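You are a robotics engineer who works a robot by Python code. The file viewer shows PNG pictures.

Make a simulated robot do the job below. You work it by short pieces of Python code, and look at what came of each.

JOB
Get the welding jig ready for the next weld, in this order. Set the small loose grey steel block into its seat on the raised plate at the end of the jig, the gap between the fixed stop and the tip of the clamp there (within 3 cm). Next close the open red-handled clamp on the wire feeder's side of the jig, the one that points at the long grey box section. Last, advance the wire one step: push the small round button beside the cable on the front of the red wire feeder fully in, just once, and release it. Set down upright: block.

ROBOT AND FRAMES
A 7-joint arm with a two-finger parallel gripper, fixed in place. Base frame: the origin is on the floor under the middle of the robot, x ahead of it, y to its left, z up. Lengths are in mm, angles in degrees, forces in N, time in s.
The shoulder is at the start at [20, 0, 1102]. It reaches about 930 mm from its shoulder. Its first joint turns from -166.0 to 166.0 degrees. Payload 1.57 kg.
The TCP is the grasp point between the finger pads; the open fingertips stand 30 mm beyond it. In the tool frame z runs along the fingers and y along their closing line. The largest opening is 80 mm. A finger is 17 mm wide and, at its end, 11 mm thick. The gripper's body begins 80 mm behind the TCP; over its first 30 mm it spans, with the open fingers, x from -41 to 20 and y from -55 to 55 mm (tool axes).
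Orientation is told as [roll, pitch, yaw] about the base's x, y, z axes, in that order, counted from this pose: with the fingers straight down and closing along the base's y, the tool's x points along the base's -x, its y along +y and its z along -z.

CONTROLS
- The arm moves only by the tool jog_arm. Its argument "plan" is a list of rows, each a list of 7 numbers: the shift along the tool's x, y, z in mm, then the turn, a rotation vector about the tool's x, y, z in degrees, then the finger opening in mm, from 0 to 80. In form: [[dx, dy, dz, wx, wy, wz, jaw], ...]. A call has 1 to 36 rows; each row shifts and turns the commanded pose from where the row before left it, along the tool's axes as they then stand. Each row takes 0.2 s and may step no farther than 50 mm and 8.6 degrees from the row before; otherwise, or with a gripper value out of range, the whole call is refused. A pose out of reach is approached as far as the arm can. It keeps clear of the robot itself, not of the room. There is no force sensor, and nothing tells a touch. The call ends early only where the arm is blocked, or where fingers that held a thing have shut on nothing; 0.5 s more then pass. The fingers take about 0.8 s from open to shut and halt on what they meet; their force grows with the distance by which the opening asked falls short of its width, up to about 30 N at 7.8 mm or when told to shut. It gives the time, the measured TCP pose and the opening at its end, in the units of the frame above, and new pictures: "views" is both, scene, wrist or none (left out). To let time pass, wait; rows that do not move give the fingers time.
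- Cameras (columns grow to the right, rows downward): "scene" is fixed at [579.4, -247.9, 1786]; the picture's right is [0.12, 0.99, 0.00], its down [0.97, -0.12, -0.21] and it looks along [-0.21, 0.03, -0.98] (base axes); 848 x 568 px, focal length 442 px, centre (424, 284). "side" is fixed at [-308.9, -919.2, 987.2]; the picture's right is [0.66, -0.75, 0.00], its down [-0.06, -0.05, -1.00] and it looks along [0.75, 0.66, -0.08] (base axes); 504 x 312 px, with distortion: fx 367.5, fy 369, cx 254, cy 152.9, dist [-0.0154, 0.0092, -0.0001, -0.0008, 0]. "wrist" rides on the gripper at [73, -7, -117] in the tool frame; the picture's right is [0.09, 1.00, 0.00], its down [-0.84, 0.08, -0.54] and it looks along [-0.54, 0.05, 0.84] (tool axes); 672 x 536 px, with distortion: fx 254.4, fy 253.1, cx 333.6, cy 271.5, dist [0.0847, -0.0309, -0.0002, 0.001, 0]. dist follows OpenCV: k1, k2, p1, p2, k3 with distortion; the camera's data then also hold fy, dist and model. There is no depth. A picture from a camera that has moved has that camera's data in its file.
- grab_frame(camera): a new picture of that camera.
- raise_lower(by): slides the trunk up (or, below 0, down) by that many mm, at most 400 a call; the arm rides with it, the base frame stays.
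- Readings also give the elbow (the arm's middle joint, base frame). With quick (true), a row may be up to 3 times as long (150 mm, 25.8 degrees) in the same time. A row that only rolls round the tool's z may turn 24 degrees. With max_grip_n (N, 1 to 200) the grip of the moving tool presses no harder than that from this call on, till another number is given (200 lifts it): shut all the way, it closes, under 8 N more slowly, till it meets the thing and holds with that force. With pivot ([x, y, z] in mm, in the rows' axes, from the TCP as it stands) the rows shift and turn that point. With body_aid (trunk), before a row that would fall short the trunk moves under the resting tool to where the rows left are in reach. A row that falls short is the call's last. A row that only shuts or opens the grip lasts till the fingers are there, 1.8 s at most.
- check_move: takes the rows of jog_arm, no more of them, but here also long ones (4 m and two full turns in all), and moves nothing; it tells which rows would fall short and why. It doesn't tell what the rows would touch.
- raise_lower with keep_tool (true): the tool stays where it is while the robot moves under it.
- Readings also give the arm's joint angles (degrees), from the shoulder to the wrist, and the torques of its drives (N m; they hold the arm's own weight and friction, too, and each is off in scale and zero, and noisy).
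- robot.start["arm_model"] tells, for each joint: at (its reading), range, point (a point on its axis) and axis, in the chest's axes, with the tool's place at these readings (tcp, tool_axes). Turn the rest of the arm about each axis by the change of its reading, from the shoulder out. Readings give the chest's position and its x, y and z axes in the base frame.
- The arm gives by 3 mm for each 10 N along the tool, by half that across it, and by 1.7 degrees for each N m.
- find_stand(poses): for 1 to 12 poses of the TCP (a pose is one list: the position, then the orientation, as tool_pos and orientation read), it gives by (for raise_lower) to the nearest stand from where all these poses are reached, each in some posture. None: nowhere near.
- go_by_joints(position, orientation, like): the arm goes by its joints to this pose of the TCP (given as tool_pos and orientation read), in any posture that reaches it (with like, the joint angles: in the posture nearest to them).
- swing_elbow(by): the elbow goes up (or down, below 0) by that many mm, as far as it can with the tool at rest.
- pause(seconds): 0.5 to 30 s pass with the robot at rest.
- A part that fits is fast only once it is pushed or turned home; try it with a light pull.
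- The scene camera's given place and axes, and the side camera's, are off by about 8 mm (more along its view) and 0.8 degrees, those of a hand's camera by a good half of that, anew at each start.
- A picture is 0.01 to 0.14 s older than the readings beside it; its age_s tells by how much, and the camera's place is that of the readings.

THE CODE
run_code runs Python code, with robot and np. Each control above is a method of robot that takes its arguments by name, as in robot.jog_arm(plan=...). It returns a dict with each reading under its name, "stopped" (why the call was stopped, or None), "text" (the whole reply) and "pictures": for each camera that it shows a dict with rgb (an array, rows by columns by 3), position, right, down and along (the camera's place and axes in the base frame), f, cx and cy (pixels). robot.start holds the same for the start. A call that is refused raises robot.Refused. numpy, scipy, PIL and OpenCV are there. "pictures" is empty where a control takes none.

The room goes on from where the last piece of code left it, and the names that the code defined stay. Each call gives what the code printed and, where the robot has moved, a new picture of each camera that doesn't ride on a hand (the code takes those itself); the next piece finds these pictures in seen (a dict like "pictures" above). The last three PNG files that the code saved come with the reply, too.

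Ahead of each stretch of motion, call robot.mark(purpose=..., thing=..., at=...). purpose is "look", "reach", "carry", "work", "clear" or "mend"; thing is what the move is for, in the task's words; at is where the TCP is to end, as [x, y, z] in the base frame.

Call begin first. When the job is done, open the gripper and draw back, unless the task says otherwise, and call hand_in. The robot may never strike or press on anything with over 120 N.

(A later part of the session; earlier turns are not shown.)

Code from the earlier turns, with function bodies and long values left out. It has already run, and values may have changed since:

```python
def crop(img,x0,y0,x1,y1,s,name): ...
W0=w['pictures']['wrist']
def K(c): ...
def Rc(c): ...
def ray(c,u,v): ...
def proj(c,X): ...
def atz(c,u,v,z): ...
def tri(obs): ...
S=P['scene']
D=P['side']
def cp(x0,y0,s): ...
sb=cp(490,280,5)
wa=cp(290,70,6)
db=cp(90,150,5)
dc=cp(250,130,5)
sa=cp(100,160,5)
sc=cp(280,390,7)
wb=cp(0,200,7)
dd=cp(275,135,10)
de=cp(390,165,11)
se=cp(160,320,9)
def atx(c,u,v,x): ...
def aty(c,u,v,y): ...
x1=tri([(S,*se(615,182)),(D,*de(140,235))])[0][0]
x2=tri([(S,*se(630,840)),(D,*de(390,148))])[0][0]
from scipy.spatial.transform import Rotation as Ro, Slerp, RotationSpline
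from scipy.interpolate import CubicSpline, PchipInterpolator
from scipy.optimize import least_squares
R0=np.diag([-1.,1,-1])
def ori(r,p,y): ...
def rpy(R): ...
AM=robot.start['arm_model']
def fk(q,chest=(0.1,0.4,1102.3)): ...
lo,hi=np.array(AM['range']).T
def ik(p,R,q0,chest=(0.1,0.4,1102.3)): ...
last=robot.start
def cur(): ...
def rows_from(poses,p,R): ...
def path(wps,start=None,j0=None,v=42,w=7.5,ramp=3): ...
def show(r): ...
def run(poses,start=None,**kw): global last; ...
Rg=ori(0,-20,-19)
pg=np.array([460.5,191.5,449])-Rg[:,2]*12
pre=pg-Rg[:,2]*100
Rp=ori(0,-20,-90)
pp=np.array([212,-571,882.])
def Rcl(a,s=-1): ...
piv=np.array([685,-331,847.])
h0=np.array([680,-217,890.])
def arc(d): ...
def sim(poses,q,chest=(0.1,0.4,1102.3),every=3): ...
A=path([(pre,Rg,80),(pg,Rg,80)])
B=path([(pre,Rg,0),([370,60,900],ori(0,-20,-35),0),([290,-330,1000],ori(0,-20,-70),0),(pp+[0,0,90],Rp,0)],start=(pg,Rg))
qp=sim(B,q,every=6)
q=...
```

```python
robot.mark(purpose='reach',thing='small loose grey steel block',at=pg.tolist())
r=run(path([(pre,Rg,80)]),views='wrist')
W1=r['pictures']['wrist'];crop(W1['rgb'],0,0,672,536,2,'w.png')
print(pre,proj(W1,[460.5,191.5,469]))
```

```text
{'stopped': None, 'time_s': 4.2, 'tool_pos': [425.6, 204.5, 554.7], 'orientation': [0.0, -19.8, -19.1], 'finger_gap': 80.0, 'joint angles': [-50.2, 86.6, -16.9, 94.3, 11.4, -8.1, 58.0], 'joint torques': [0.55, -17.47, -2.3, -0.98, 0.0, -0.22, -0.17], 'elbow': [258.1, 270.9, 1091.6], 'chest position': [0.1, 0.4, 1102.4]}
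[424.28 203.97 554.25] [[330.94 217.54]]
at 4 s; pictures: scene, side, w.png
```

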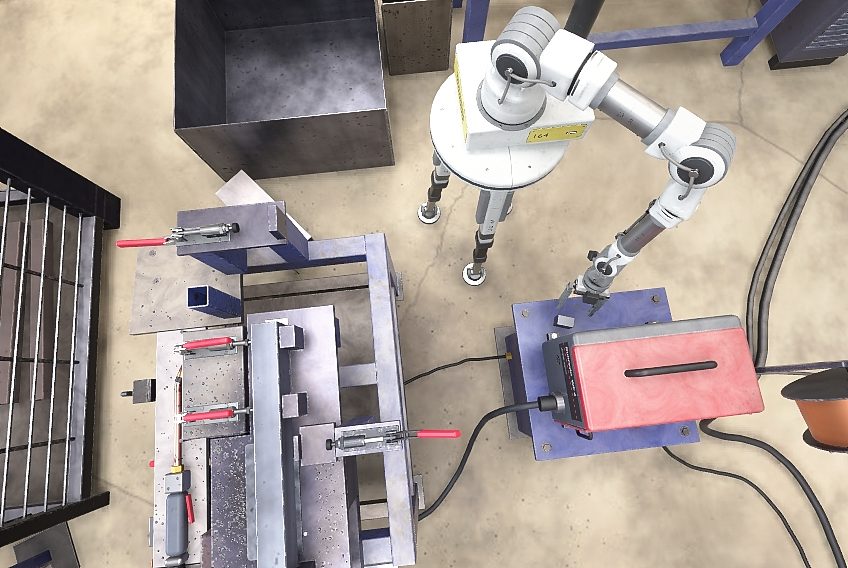

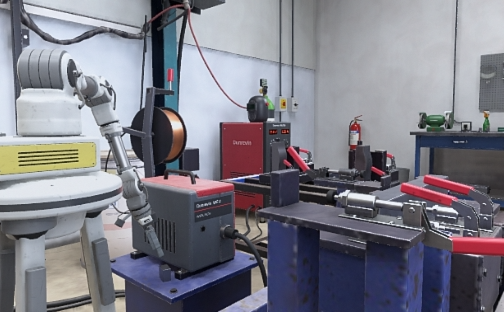

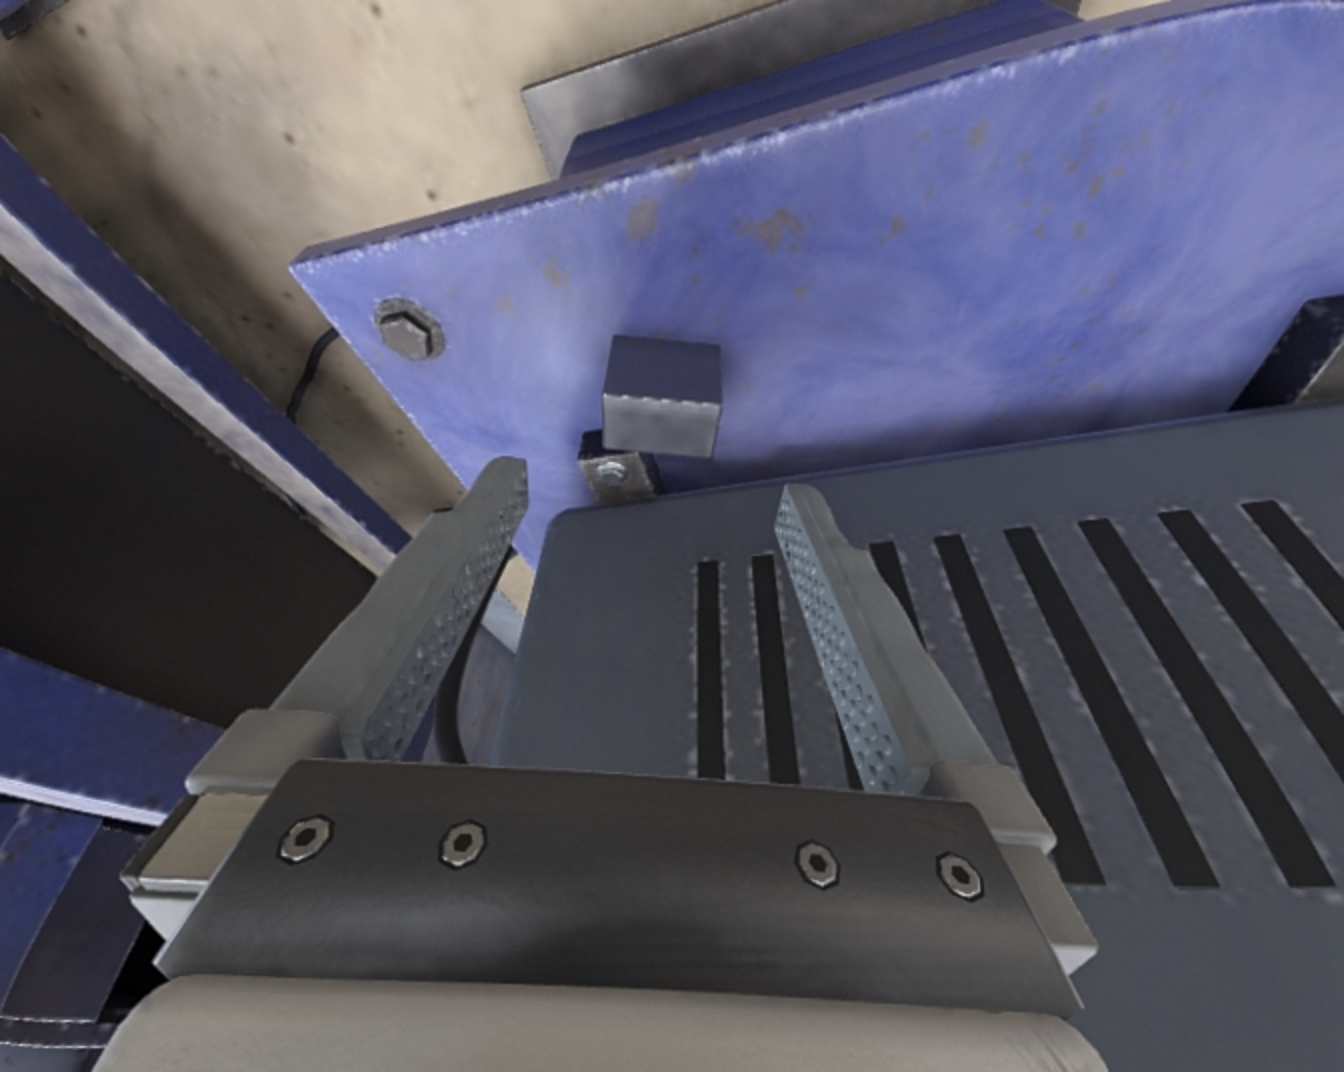

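```python
S1=seen['scene'];D1=seen['side']
W0['tool']=(np.array(robot.start['tool_pos']),ori(*robot.start['orientation']));W1['tool']=cur()
crop(W1['rgb'],230,150,430,290,6,'a.png')
crop(S1['rgb'],540,260,620,345,12,'b.png')
crop(D1['rgb'],130,215,200,295,12,'c.png')
p,R=cur()
for y in(-40,40):
    X=p+R@[0,y,30]
    print((proj(W1,X)+.5-[230,150])*6,(proj(S1,X)+.5-[540,260])*12,(proj(D1,X)+.5-[130,215])*12)
```

```text
[[236.92 538.28]] [[233.84 553.88]] [[386.62 498.08]]
[[985.29 600.55]] [[564.36 623.77]] [[316.39 417.96]]
at 4 s; pictures: a.png, b.png, c.png
```

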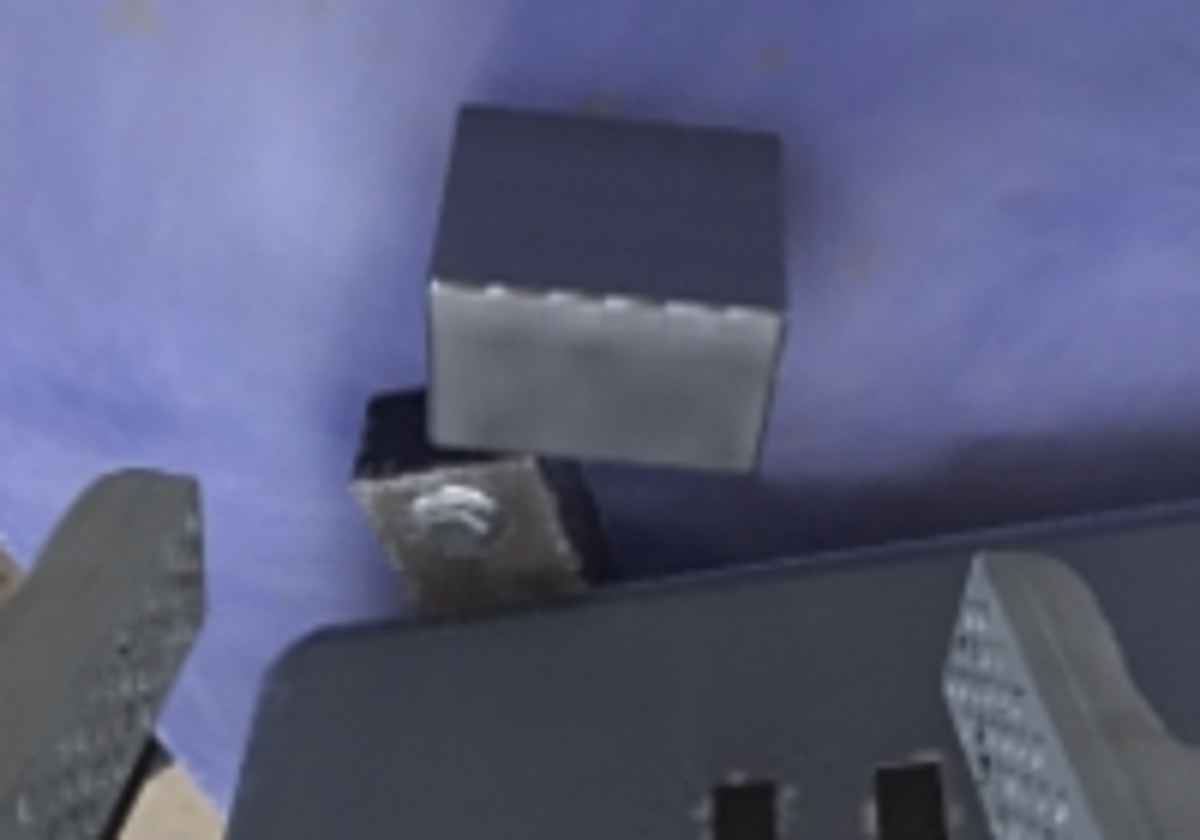

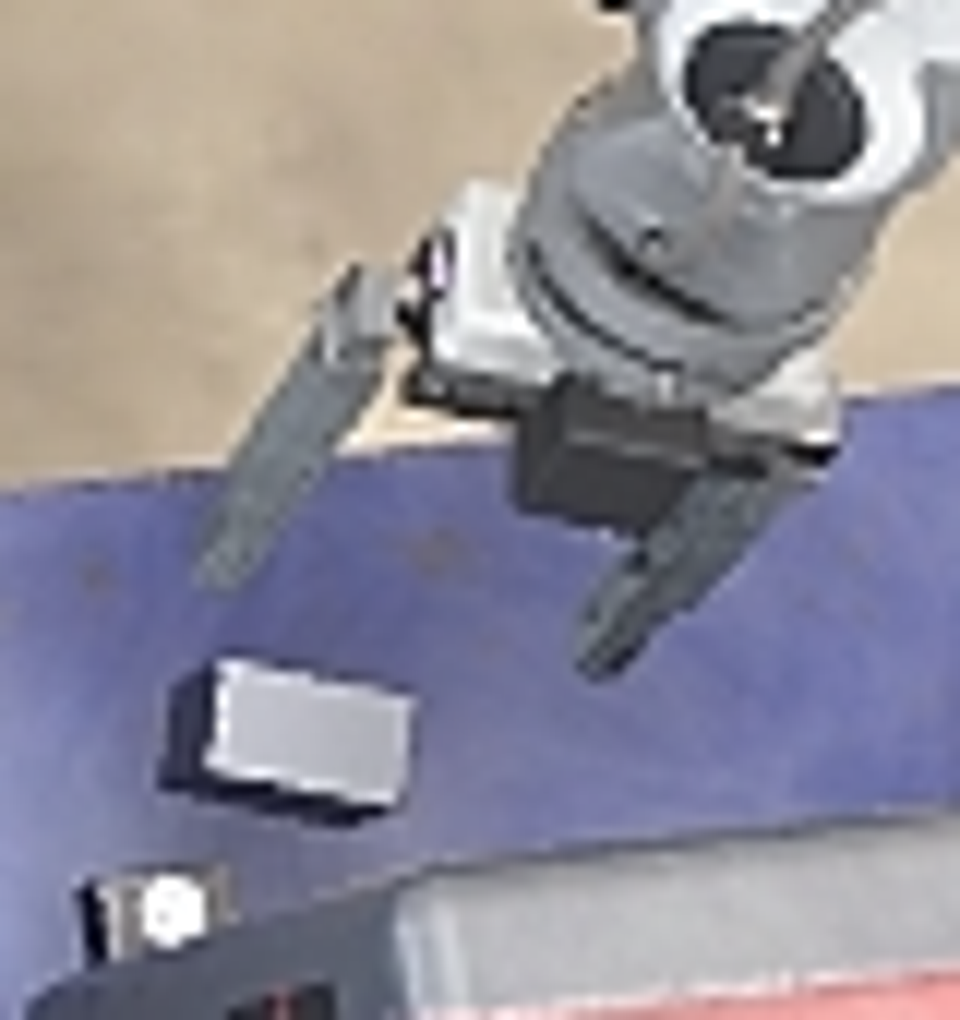

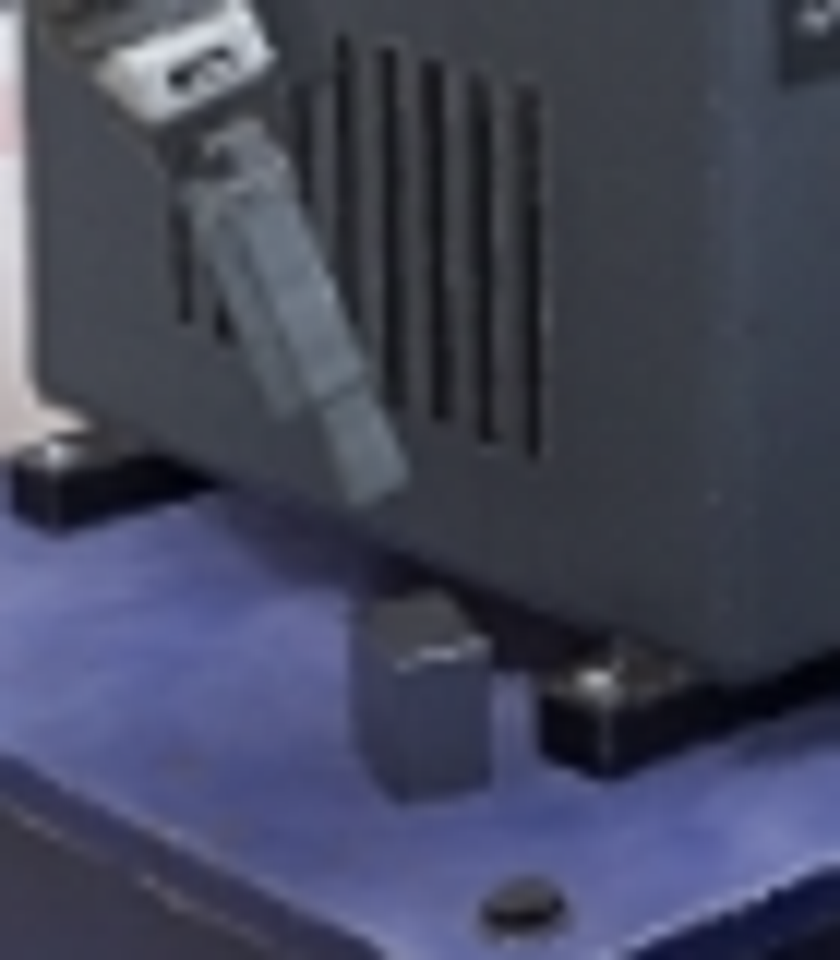

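```python
w1=cp(230,150,6);w1f=cp(0,0,2);s1=cp(540,260,12);d1=cp(130,215,12)
for c,n in((S,0),(D,1),(W0,2),(W1,2)):c['id']=n
OB={
'corner':[(S,*sb(112,122)),(W0,*wa(118,90)),(D,*db(410,745)),(W1,*w1f(290,266))],
'bolt':[(S,*sb(177,167)),(W0,*wa(186,193)),(D,*db(418,698)),(W1,*w1f(404,335))],
'fbolt':[(S,*s1(173,910)),(W0,*wa(323,425)),(W1,*w1(452,530))],
'b1':[(S,*s1(222,658)),(W0,*wa(388,280)),(W1,*w1(432,282)),(D,*d1(398,662))],
'b2':[(S,*s1(416,697)),(W0,*wa(485,332)),(W1,*w1(785,313))],
'b3':[(S,*s1(400,808)),(W0,*wa(453,400)),(W1,*w1(755,473))],
'b4':[(S,*s1(208,768)),(W0,*wa(357,348)),(W1,*w1(430,445)),(D,*d1(490,648))],
'b1low':[(W1,*w1(462,104)),(D,*d1(398,803))],
'hend':[(S,*sc(1245,305)),(W0,*wb(860,555)),(D,*dd(145,130))],
'cplate':[(S,*sc(840,213)),(W0,*wb(590,225)),(D,*dd(392,445))],
'barrel':[(S,*sc(595,355)),(W0,*wb(225,345)),(D,*dd(637,362))],
'button':[(S,*sb(341,398)),(D,*db(566,394))],
'stop1':[(S,*sa(840,228)),(D,*dc(143,217))],
'stop2':[(S,*sa(846,355)),(D,*dc(244,200))],
'pl1':[(S,*sa(386,258)),(D,*dc(800,557))],
'pl2':[(S,*sa(920,203)),(D,*dc(33,405))],
'tip':[(S,*sa(678,338)),(D,*dc(405,332))],
'plug':[(S,*sb(247,620)),(W0,*wa(55,872)),(D,*db(730,420))],
}
p,R=cur()
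KN=[(W1,*w1(200,545),p+R@[0,-40,30],1.5),(W1,*w1(962,615),p+R@[0,40,30],1.5),
    (S,*s1(228,578),p+R@[0,-40,30],1),(S,*s1(590,660),p+R@[0,40,30],1),(D,*d1(380,492),p+R@[0,-43,30],1)]
def corr(c,e=None):
    e=(E if e is None else e)[c['id']];R=Rc(c);R2=R@Ro.from_rotvec(e[3:],degrees=True).as_matrix()
    d=dict(c);d['position']=c['position']+R@e[:3];d['right'],d['down'],d['along']=R2.T;return d
def BA():
    global E,PT
    names=list(OB);X0=np.array([tri(OB[n])[0] for n in names])
    sg=np.array([[5,5,9,.5,.5,.5],[5,5,9,.5,.5,.5],[3,3,4,.3,.3,.3]])
    def f(x):
        e=x[:18].reshape(3,6);X=x[18:].reshape(-1,3);res=[(e/sg).ravel()];cc={}
        def g(c):
            if id(c) not in cc: cc[id(c)]=corr(c,e)
            return cc[id(c)]
        for n,Xi in zip(names,X):
            for c,u,v in OB[n]:res.append((proj(g(c),Xi)[0]-[u,v])/0.6)
        for c,u,v,Xi,s in KN:res.append((proj(g(c),Xi)[0]-[u,v])/s)
        return np.concatenate(res)
    s=least_squares(f,np.r_[np.zeros(18),X0.ravel()],loss='soft_l1',max_nfev=30)
    E=s.x[:18].reshape(3,6);PT=dict(zip(names,s.x[18:].reshape(-1,3)));print(E,np.sqrt(np.mean(s.fun**2)),s.fun[-2*len(KN):])
    for n in names:print(n,PT[n])
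BA()
```

```text
[[ 2.28  0.89 -5.81  0.17 -0.22 -0.29]
 [-2.92  4.85  5.81 -0.09  0.25  0.31]
 [ 2.38 -0.81 -0.33  0.12  0.14 -0.21]] 0.4429723579710071 [ 1.29  0.32 -0.37 -0.24  0.81 -0.42 -1.89 -1.3   0.1  -0.13]
corner [382.02  52.99 418.65]
bolt [414.14  85.98 427.93]
fbolt [495.32 156.43 450.16]
b1 [436.01 175.99 465.83]
b2 [451.09 221.42 465.92]
b3 [478.17 212.46 466.67]
b4 [462.51 166.24 466.57]
b1low [435.36 176.22 423.55]
hend [ 688.46 -195.54  904.04]
cplate [ 658.76 -309.68  812.25]
barrel [ 686.17 -382.59  841.86]
button [568.73 110.17 600.24]
stop1 [ 178.79 -540.69  900.59]
stop2 [ 237.01 -540.92  900.69]
pl1 [ 142.7  -768.45  840.66]
pl2 [ 143.15 -522.96  840.64]
tip [ 207.28 -624.13  867.91]
plug [677.97  48.35 567.7 ]
at 4 s; pictures: none, as the robot has not moved
```

```python
Rg=ori(0,-20,-18.8);pg=np.array([457,194,447])-Rg[:,2]*12
robot.mark(purpose='reach',thing='small loose grey steel block',at=pg.tolist())
r=run(path([(pg,Rg,72)],j0=80,v=32,ramp=2)+[(pg,Rg,0)],views='wrist')
print(pg)
W2=r['pictures']['wrist'];W2['id']=2;W2['tool']=cur();crop(W2['rgb'],0,0,672,536,2,'w.png')
```

```text
{'stopped': None, 'time_s': 6.7, 'tool_pos': [454.0, 193.1, 456.8], 'orientation': [0.1, -20.3, -18.7], 'finger_gap': 49.8, 'joint angles': [-46.8, 103.2, -18.9, 72.4, 13.4, -3.2, 57.6], 'joint torques': [0.1, -16.94, -2.52, -1.57, 0.01, -0.35, -0.16], 'elbow': [263.3, 242.5, 986.4], 'chest position': [0.1, 0.4, 1102.3]}
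[453.11 195.32 458.28]
at 7 s; pictures: scene, side, w.png
```

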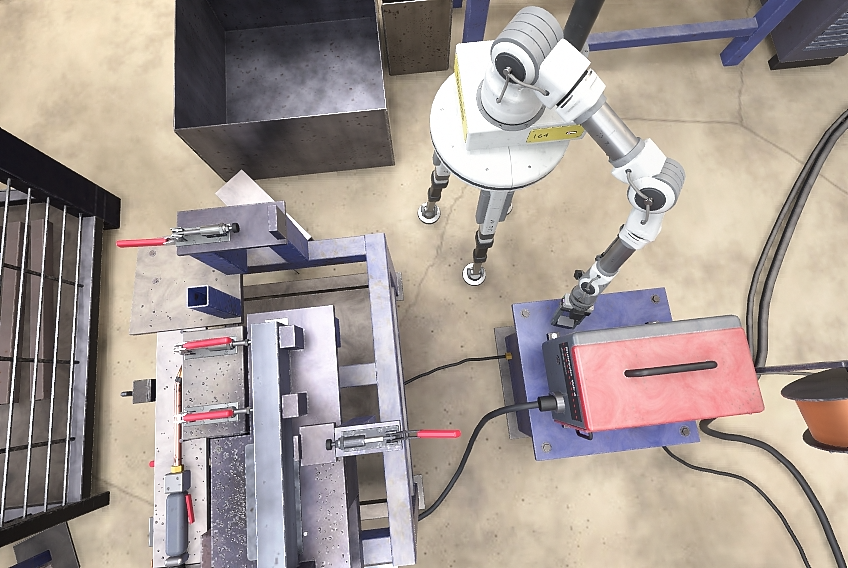

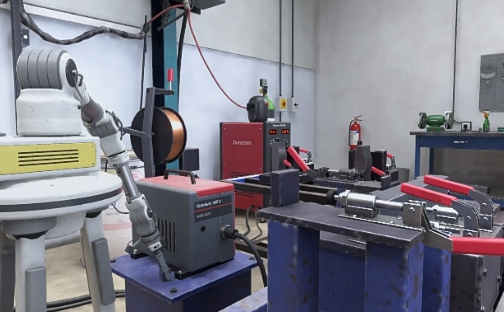

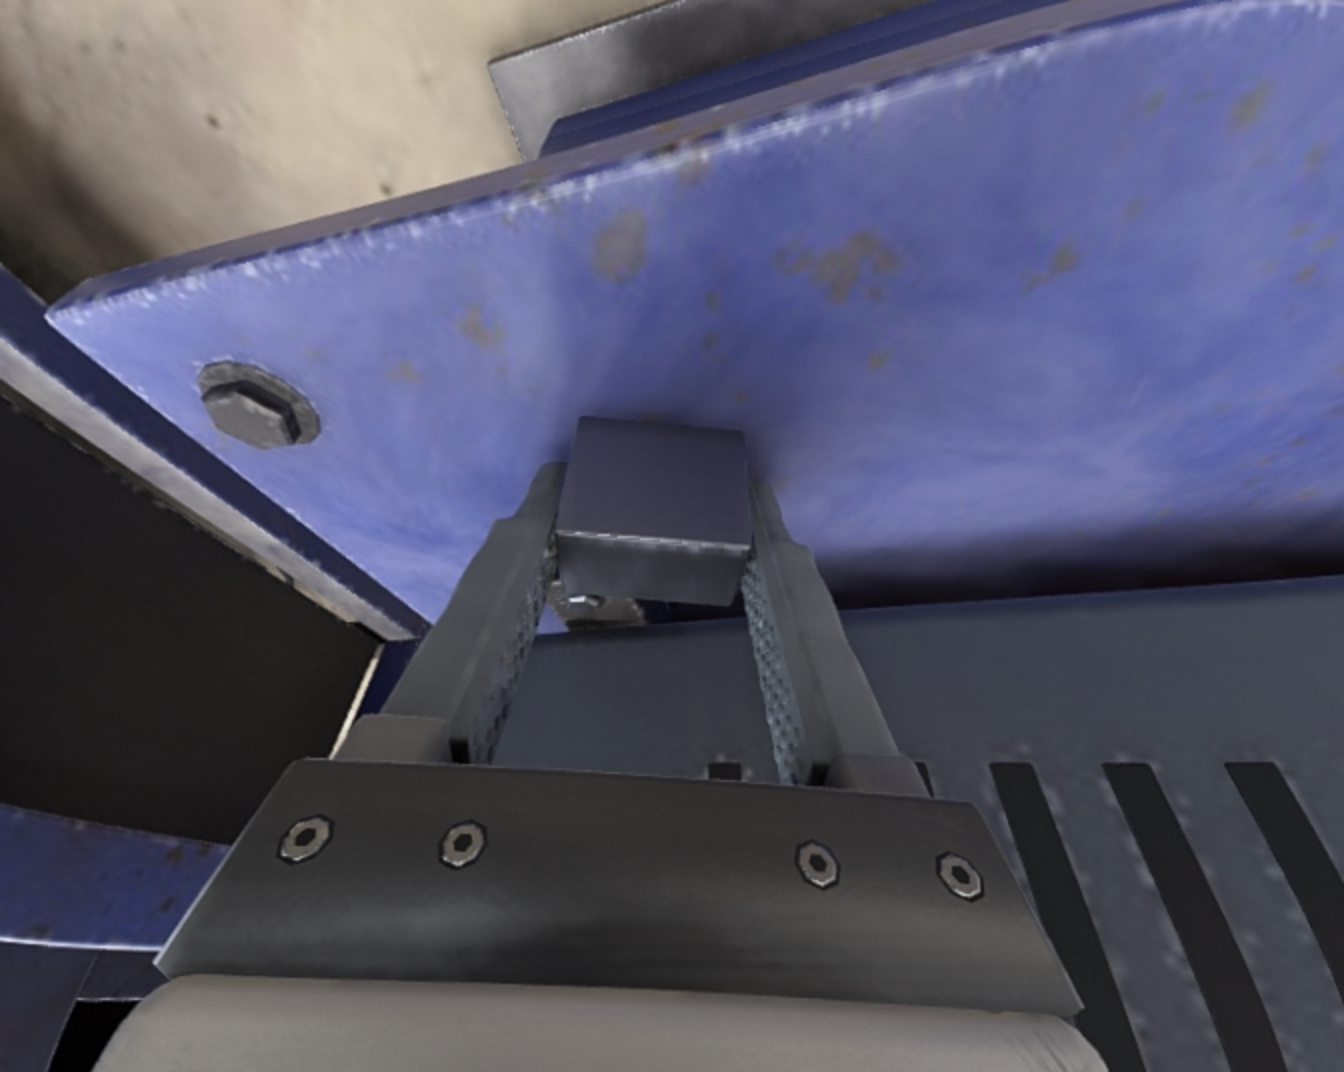

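```python
pp=np.array([207.5,-576,878.]);Rp=ori(0,-20.3,-90)
B=path([([432,195,580],ori(0,-20.3,-19),0),([435,70,860],ori(0,-20.3,-27),0),([385,-260,995],ori(0,-20.3,-60),0),(pp+[0,0,95],Rp,0)])
c=robot.check_move(plan=rows_from(B,*cur()))['text'];print(len(B),c)
if 'every row' in c:
    robot.mark(purpose='carry',thing='small loose grey steel block',at=pp.tolist())
    r=run(B,views='wrist')
    W3=r['pictures']['wrist'];W3['id']=2;W3['tool']=cur();crop(W3['rgb'],0,0,672,536,2,'w.png')
```

```text
31 every row is in reach
{'stopped': None, 'time_s': 13.4, 'tool_pos': [204.3, -571.0, 971.8], 'orientation': [-0.4, -20.4, -89.8], 'finger_gap': 49.8, 'joint angles': [49.0, 39.6, -29.2, 92.9, 19.8, 33.2, 5.8], 'joint torques': [0.39, -19.52, -3.54, -7.88, -0.07, -0.82, -0.18], 'elbow': [173.0, -201.0, 1359.2], 'chest position': [0.2, 0.1, 1102.5]}
at 13 s; pictures: scene, side, w.png
```

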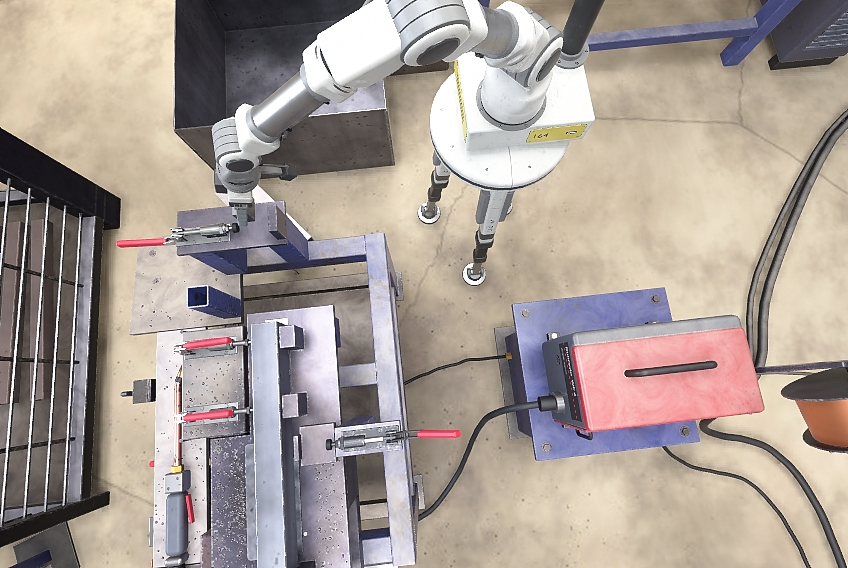

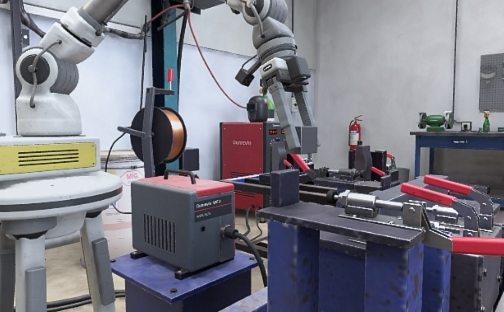

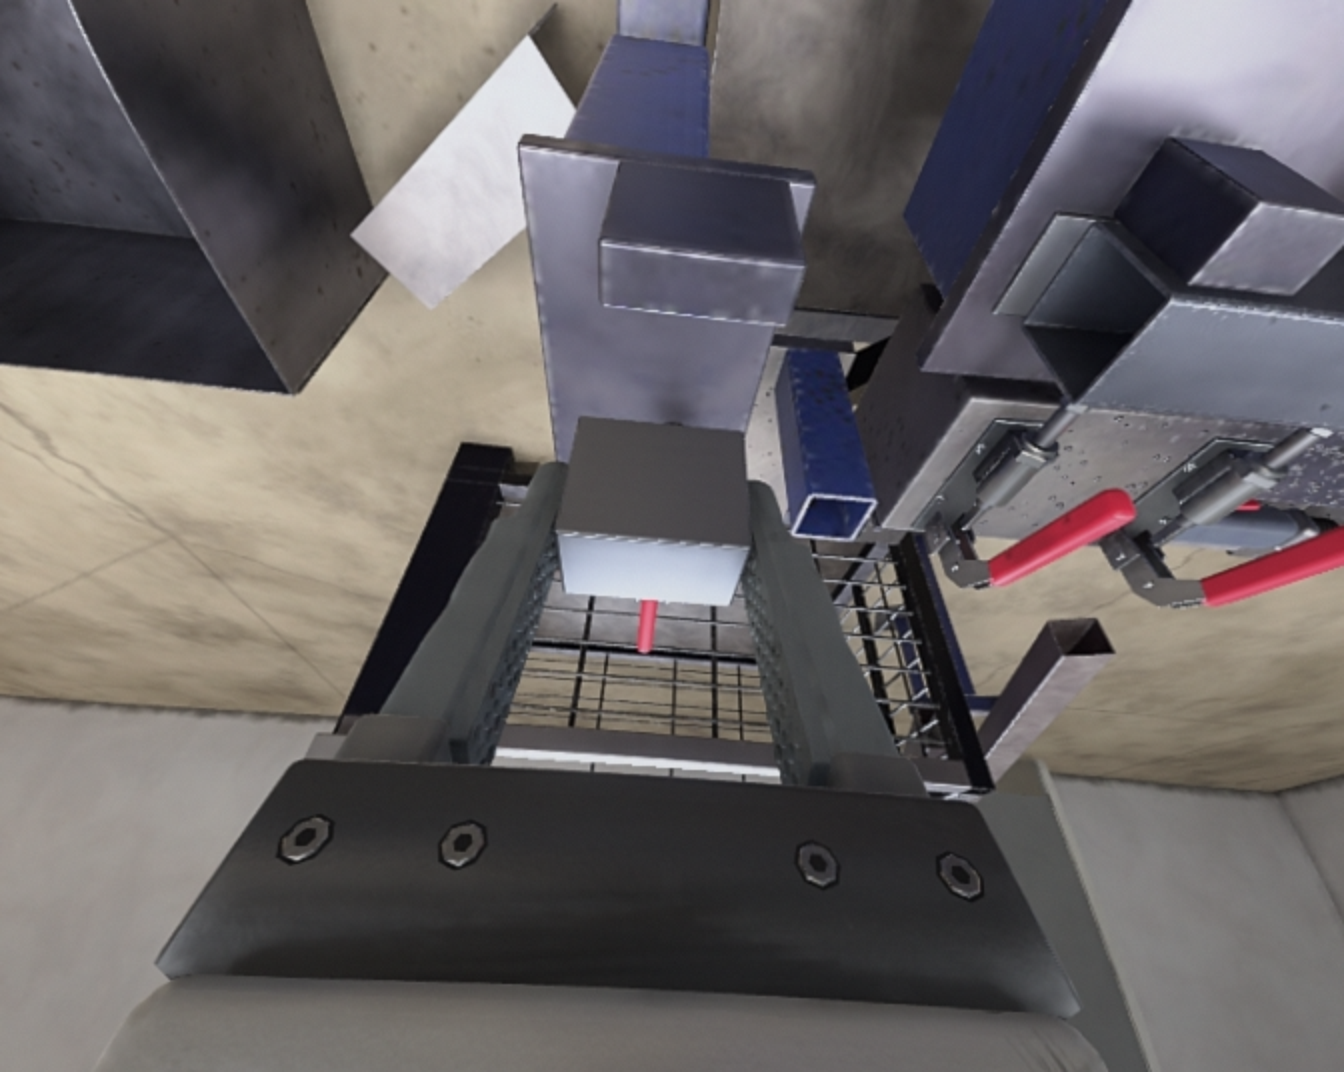

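```python
S3=seen['scene'];D3=seen['side']
def T(p,R):
    M=np.eye(4);M[:3,:3]=R;M[:3,3]=p;return M
inv=np.linalg.inv
M=T(*W0['tool'])
for a,b,m in((W0['tool'],(pre,ori(0,-20,-19)),W1['tool']),(W1['tool'],(pg,Rg),W2['tool']),(W2['tool'],(pp+[0,0,95],Rp),W3['tool'])):
    M=M@inv(T(*a))@T(*b);print('chain',M[:3,3],rpy(M[:3,:3]),'meas',m[0],rpy(m[1]))
crop(W3['rgb'],240,50,440,230,6,'a.png')
crop(W3['rgb'],440,180,672,330,6,'b.png')
crop(D3['rgb'],250,110,360,225,9,'c.png')
```

```text
chain [424.28 203.97 554.25] [  0. -20. -19.] meas [425.6 204.5 554.7] [  0.  -19.8 -19.1]
chain [452.13 194.73 457.92] [ -0.  -20.2 -18.7] meas [454.  193.1 456.8] [  0.1 -20.3 -18.7]
chain [ 206.29 -573.7   975.44] [ -0.13 -20.36 -89.99] meas [ 204.3 -571.   971.8] [ -0.4 -20.4 -89.8]
at 13 s; pictures: a.png, b.png, c.png
```

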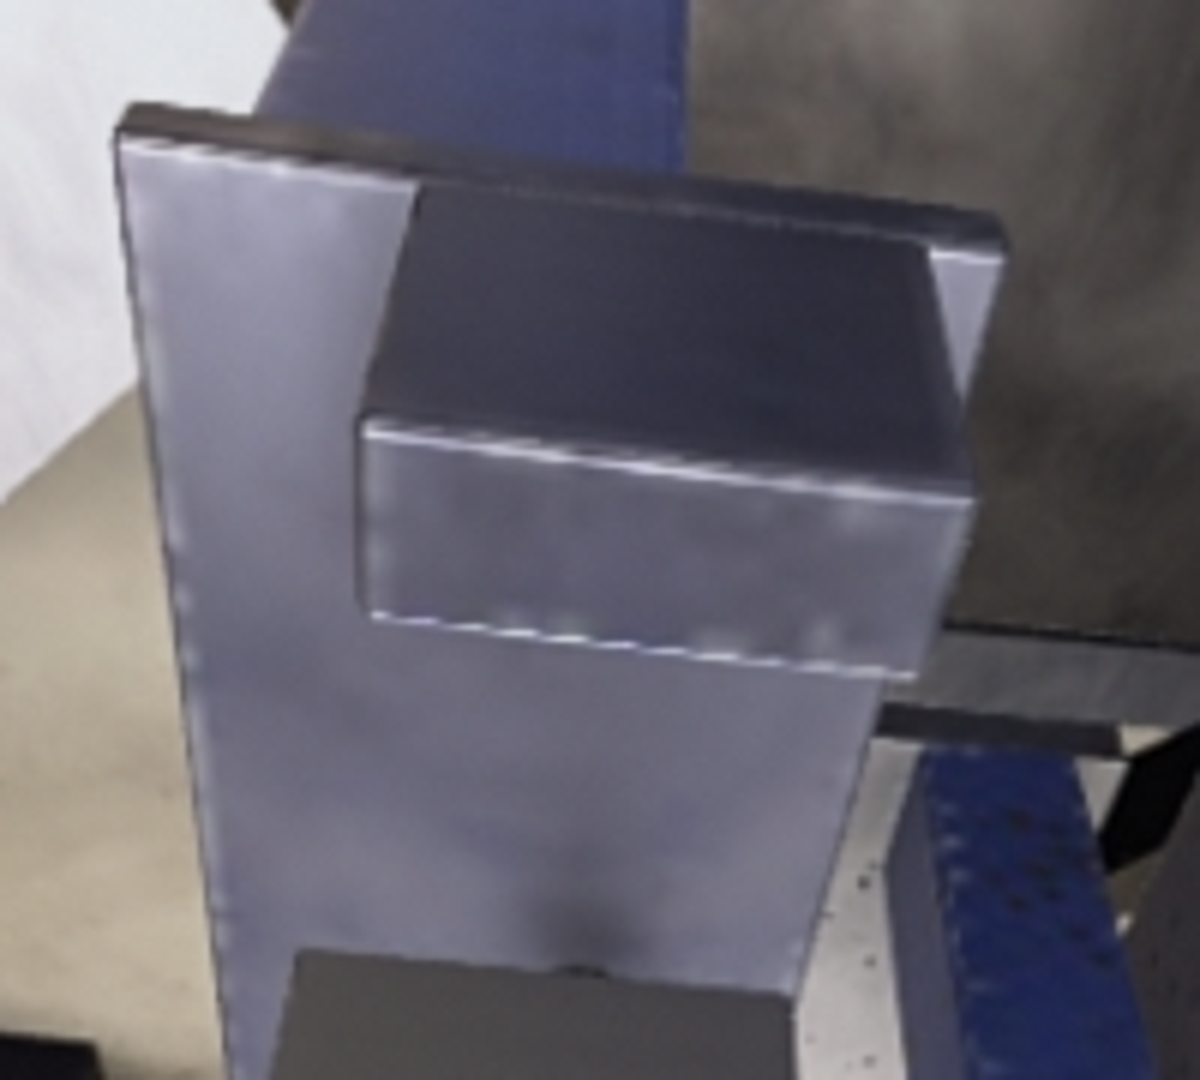

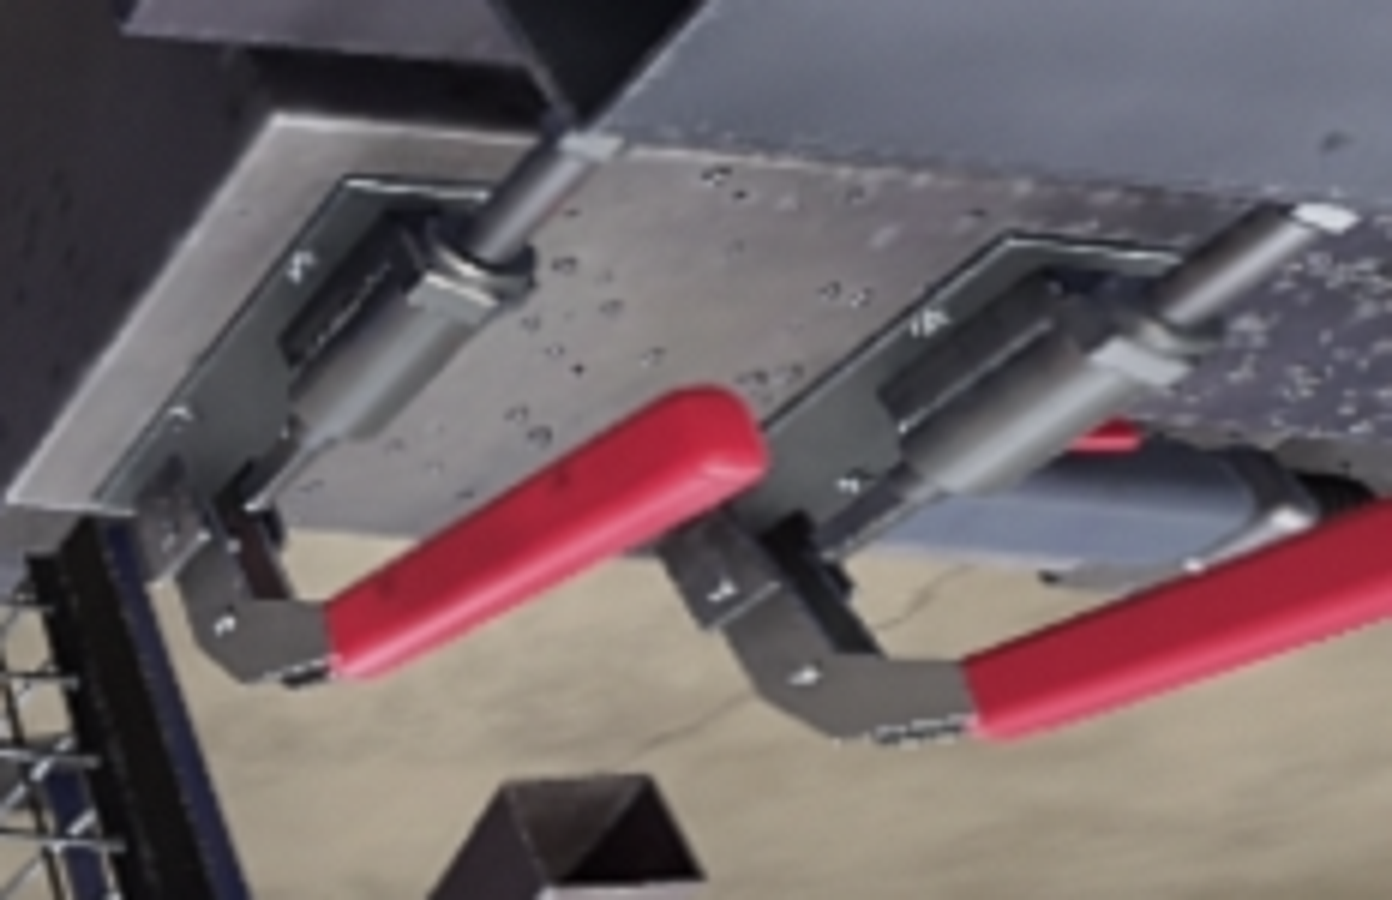

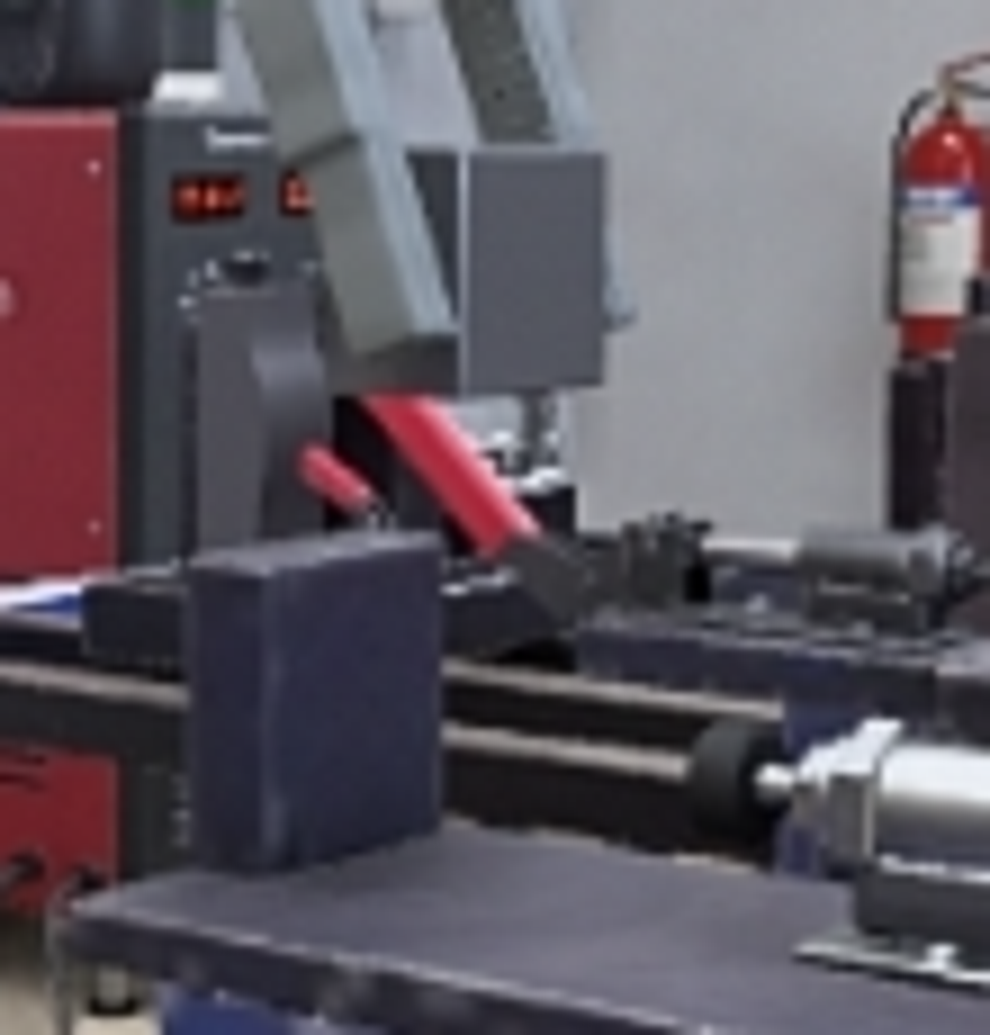

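```python
w3=cp(240,50,6);w3b=cp(440,180,6);d3=cp(250,110,9)
OB['stop1']=[(S,*sa(840,228)),(D,*d3(266,574)),(W3,*w3(366,616))]
OB['stop2']=[(S,*sa(846,355)),(D,*d3(440,538)),(W3,*w3(916,680))]
OB['stop3']=[(S,*sa(880,224)),(D,*d3(190,560)),(W3,*w3(362,425))]
OB['pl2']=[(S,*sa(920,203)),(D,*d3(58,912)),(W3,*w3(118,138))]
OB['corner'].append((W2,*w1f(47,316)));OB['bolt'].append((W2,*w1f(246,419)))
OB['k1']=[(W3,*w1f(565,593)),(D,*d3(464,150))]
OB['k2']=[(W3,*w1f(731,605)),(D,*d3(607,154))]
OB['k3']=[(W3,*w3(298,950)),(D,*d3(330,394))]
OB['c1piv']=[(W3,*w3b(170,535)),(D,*de(880,765))]
OB['c2piv']=[(W3,*w3b(720,590)),(D,*de(1050,592))]
OB['c1pin']=[(W3,*w3b(225,625)),(D,*de(868,580))]
OB['c2pin']=[(W3,*w3b(805,675)),(D,*de(1036,432))]
OB['c1end']=[(W3,*w3b(728,438)),(D,*de(135,238)),(S,*se(622,182))]
BA()
Dc=corr(D);Sc=corr(S)
print('block bottom',atx(Dc,*d3(464,395),PT['k1'][0]),'stop foot',atx(Dc,*d3(270,874),PT['stop1'][0]),atx(Dc,*d3(440,830),PT['stop2'][0]))
print('tip face',atx(Dc,*d3(715,778),207.5),atz(Sc,*sa(692,338),868))
```

```text
[[  3.49  -0.01 -11.33   0.09  -0.39  -0.58]
 [  2.5    2.3    1.61  -0.08   0.01   0.1 ]
 [  1.17  -0.92  -2.66   0.07   0.32  -0.57]] 0.5187615013983556 [ 2.78  0.29 -0.12  0.15  1.13 -0.14 -1.67 -0.9   0.1  -0.13]
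corner [381.56  50.93 419.97]
bolt [413.48  84.29 429.38]
fbolt [494.87 155.66 450.45]
b1 [435.27 174.91 465.84]
b2 [450.17 220.81 465.79]
b3 [477.34 211.98 466.8 ]
b4 [461.93 165.29 466.76]
b1low [434.47 175.12 423.49]
hend [ 689.86 -195.26  906.6 ]
cplate [ 661.05 -310.    814.57]
barrel [ 689.06 -382.83  844.3 ]
button [568.58 109.95 601.38]
stop1 [ 180.53 -545.37  902.85]
stop2 [ 238.23 -544.76  903.99]
pl1 [ 145.45 -772.85  843.5 ]
pl2 [ 145.48 -527.42  842.51]
tip [ 209.41 -627.71  870.76]
plug [678.41  48.29 569.11]
stop3 [ 180.53 -527.03  903.74]
k1 [ 178.73 -590.05  981.23]
k2 [ 227.7  -589.28  980.76]
k3 [ 177.68 -561.28  936.99]
c1piv [ 444.43 -781.1   784.34]
c2piv [ 595.39 -781.25  784.77]
c1pin [ 448.44 -777.86  815.25]
c2pin [ 599.26 -776.98  814.92]
c1end [ 455.97 -652.45  858.12]
block bottom [ 178.73 -590.71  938.57] stop foot [ 180.53 -546.7   846.33] [ 238.23 -545.4   845.23]
tip face [ 207.5  -625.41  870.6 ] [ 209.37 -623.37  868.  ]
at 13 s; pictures: none, as the robot has not moved
```

```python
p,R=cur();pp=p+[6,-6,-94]
robot.mark(purpose='carry',thing='small loose grey steel block',at=pp.tolist())
r=run(path([(pp,Rp,0)],v=28,ramp=3),views='wrist');print(pp)
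W4=r['pictures']['wrist'];W4['id']=2;crop(W4['rgb'],0,0,672,536,2,'w.png')
crop(robot.grab_frame(camera='side')['pictures']['side']['rgb'],250,130,360,245,9,'c.png')
```

```text
{'stopped': None, 'time_s': 15.2, 'tool_pos': [211.9, -579.6, 879.8], 'orientation': [0.1, -20.4, -90.0], 'finger_gap': 49.8, 'joint angles': [53.0, 49.3, -23.4, 91.9, 23.8, 23.8, 3.9], 'joint torques': [-0.34, -19.93, -3.53, -6.61, -0.04, -0.73, -0.11], 'elbow': [186.1, -244.1, 1314.3], 'chest position': [0.2, 0.2, 1102.5]}
[ 210.3 -577.   877.8]
at 15 s; pictures: scene, side, w.png, c.png
```

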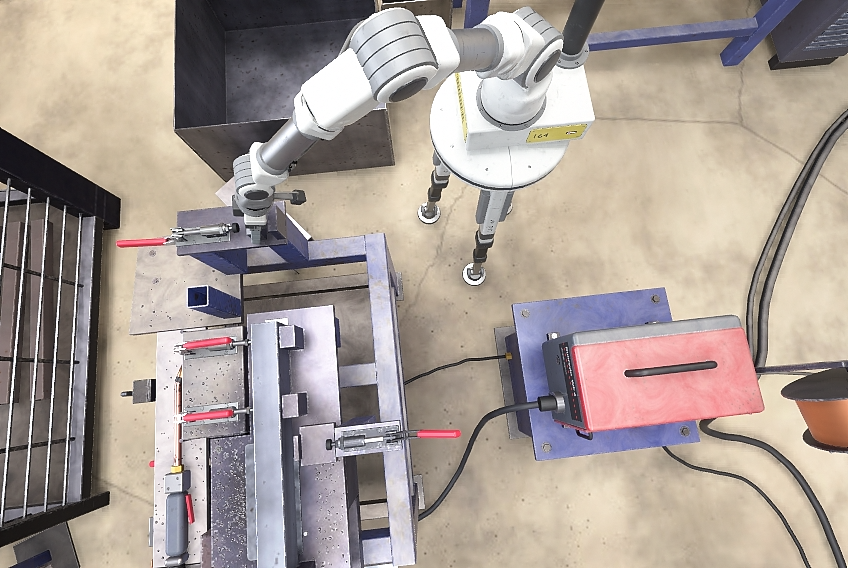

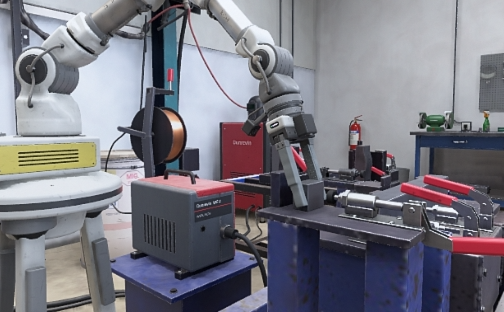

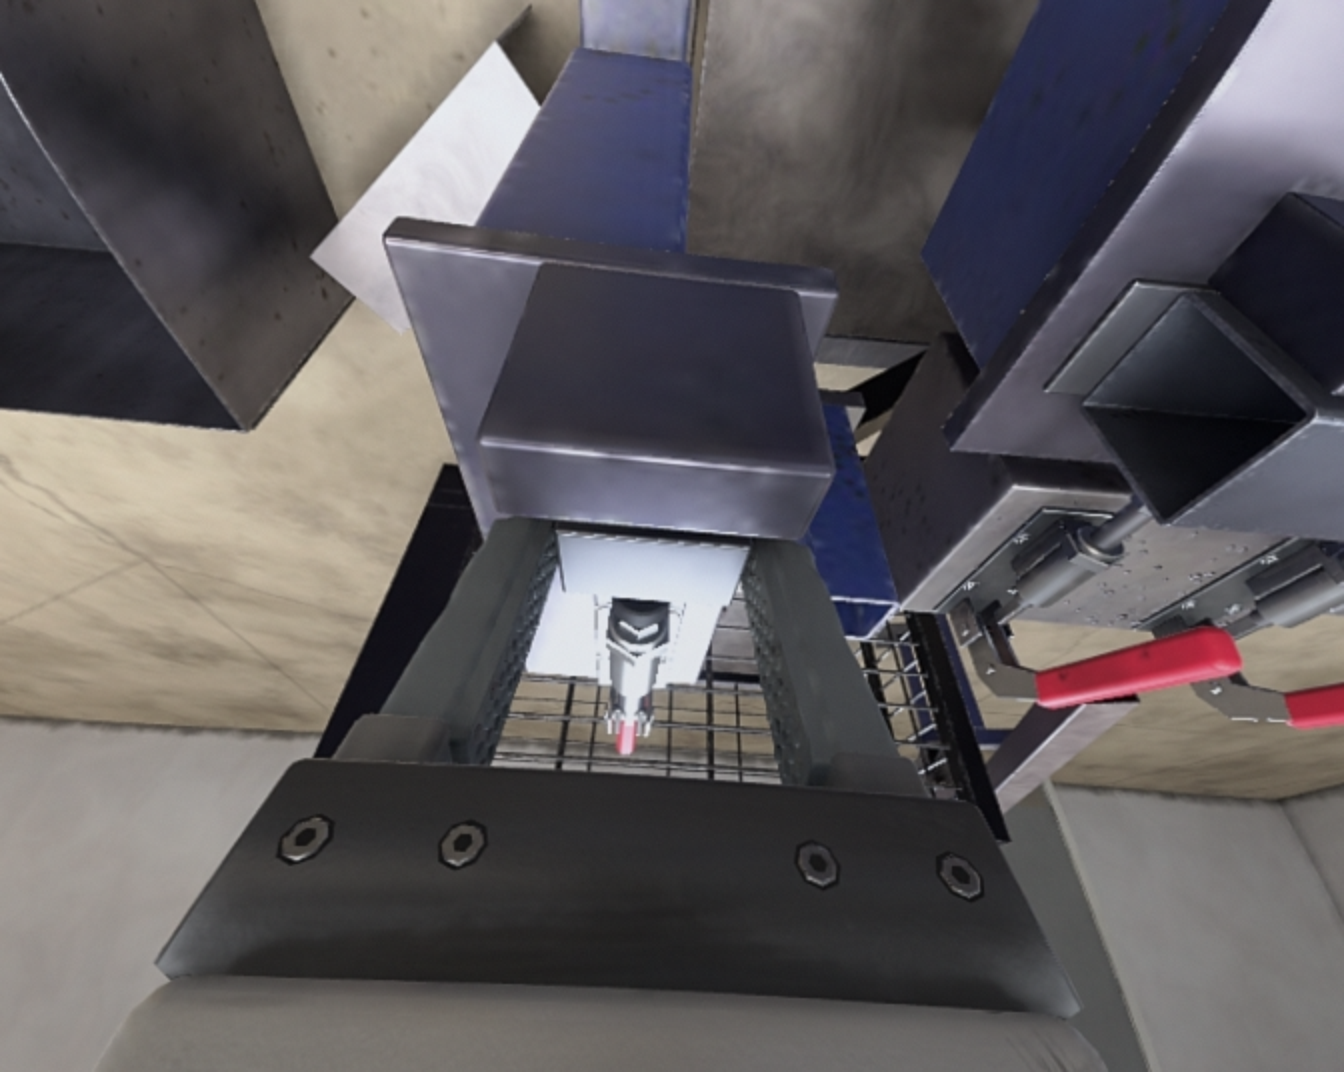

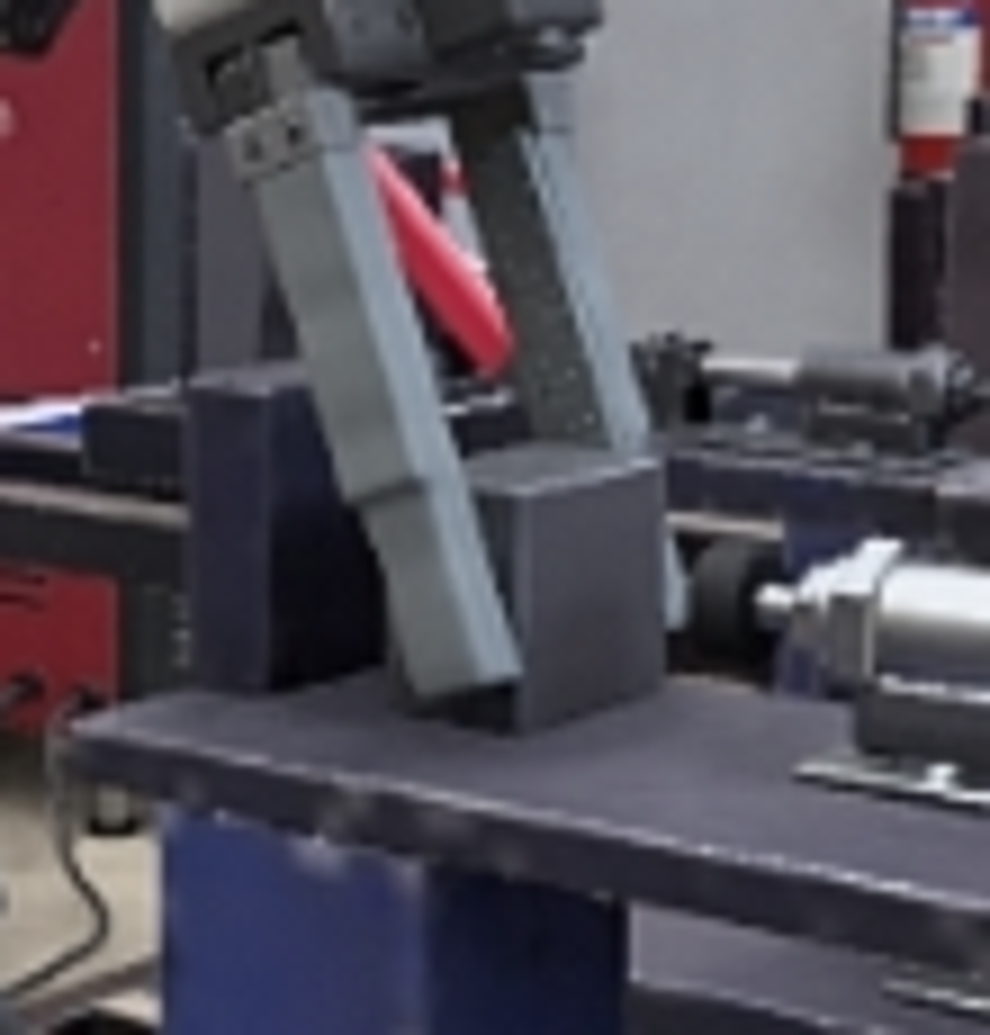

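```python
d4=cp(250,130,9)
print('block bottom',atx(Dc,*d4(522,733),186.7),atx(Dc,*d4(665,688),236.5),'top',atx(Dc,*d4(522,492),186.7))
print('stop foot',atx(Dc,*d4(270,694),180.3),'clamp base',atx(Dc,*d4(795,776),209.4-22),'plate',atx(Dc,*d4(58,732),145.4),atx(Dc,*d4(800,868),145.4))
OB['stop1'].append((W4,*w1f(497,517)));OB['stop2'].append((W4,*w1f(803,540)));OB['stop3'].append((W4,*w1f(479,440)));OB['pl2'].append((W4,*w1f(384,237)))
OB['c1piv'].append((W4,*w1f(966,629)));OB['c2piv'].append((W4,*w1f(1216,690)));OB['c1pin'].append((W4,*w1f(991,669)));OB['c1end'].append((W4,*w1f(1226,653)))
BA()
```

```text
block bottom [ 186.7  -598.71  845.92] [ 236.5  -598.3   845.55] top [ 186.7  -598.18  889.23]
stop foot [ 180.3  -546.87  846.4 ] clamp base [ 187.4  -652.7   846.87] plate [ 145.4  -524.53  841.96] [ 145.4  -676.59  844.42]
[[  4.4    0.62 -11.96   0.13  -0.42  -0.55]
 [  2.2    3.22   0.75  -0.02   0.03   0.12]
 [  1.16  -0.62  -2.47   0.11   0.32  -0.61]] 2.8390904995548394 [ 2.76  0.06 -0.06  0.01  1.08 -0.11 -1.73 -0.89  0.14 -0.03]
corner [381.79  50.83 420.14]
bolt [413.64  84.34 429.63]
fbolt [494.72 155.68 450.76]
b1 [435.17 174.91 466.26]
b2 [449.97 220.74 466.24]
b3 [477.13 211.93 467.17]
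b4 [461.81 165.31 467.12]
b1low [434.38 175.12 423.95]
hend [ 690.06 -195.1   906.72]
cplate [ 661.22 -309.91  814.7 ]
barrel [ 689.32 -382.75  844.37]
button [568.6  110.   601.73]
stop1 [ 179.62 -545.38  903.63]
stop2 [ 238.48 -544.96  903.18]
pl1 [ 144.6  -773.32  843.04]
pl2 [ 144.58 -526.95  842.08]
tip [ 208.88 -628.    870.37]
plug [678.28  48.21 569.45]
stop3 [ 179.55 -527.36  902.56]
k1 [ 178.73 -590.35  981.2 ]
k2 [ 227.72 -589.52  980.73]
k3 [ 177.6  -561.72  936.78]
c1piv [ 444.59 -781.43  782.78]
c2piv [ 614.44 -778.45  785.31]
c1pin [ 448.84 -778.    813.87]
c2pin [ 599.66 -777.3   814.31]
c1end [ 456.05 -652.65  857.69]
at 15 s; pictures: none, as the robot has not moved
```

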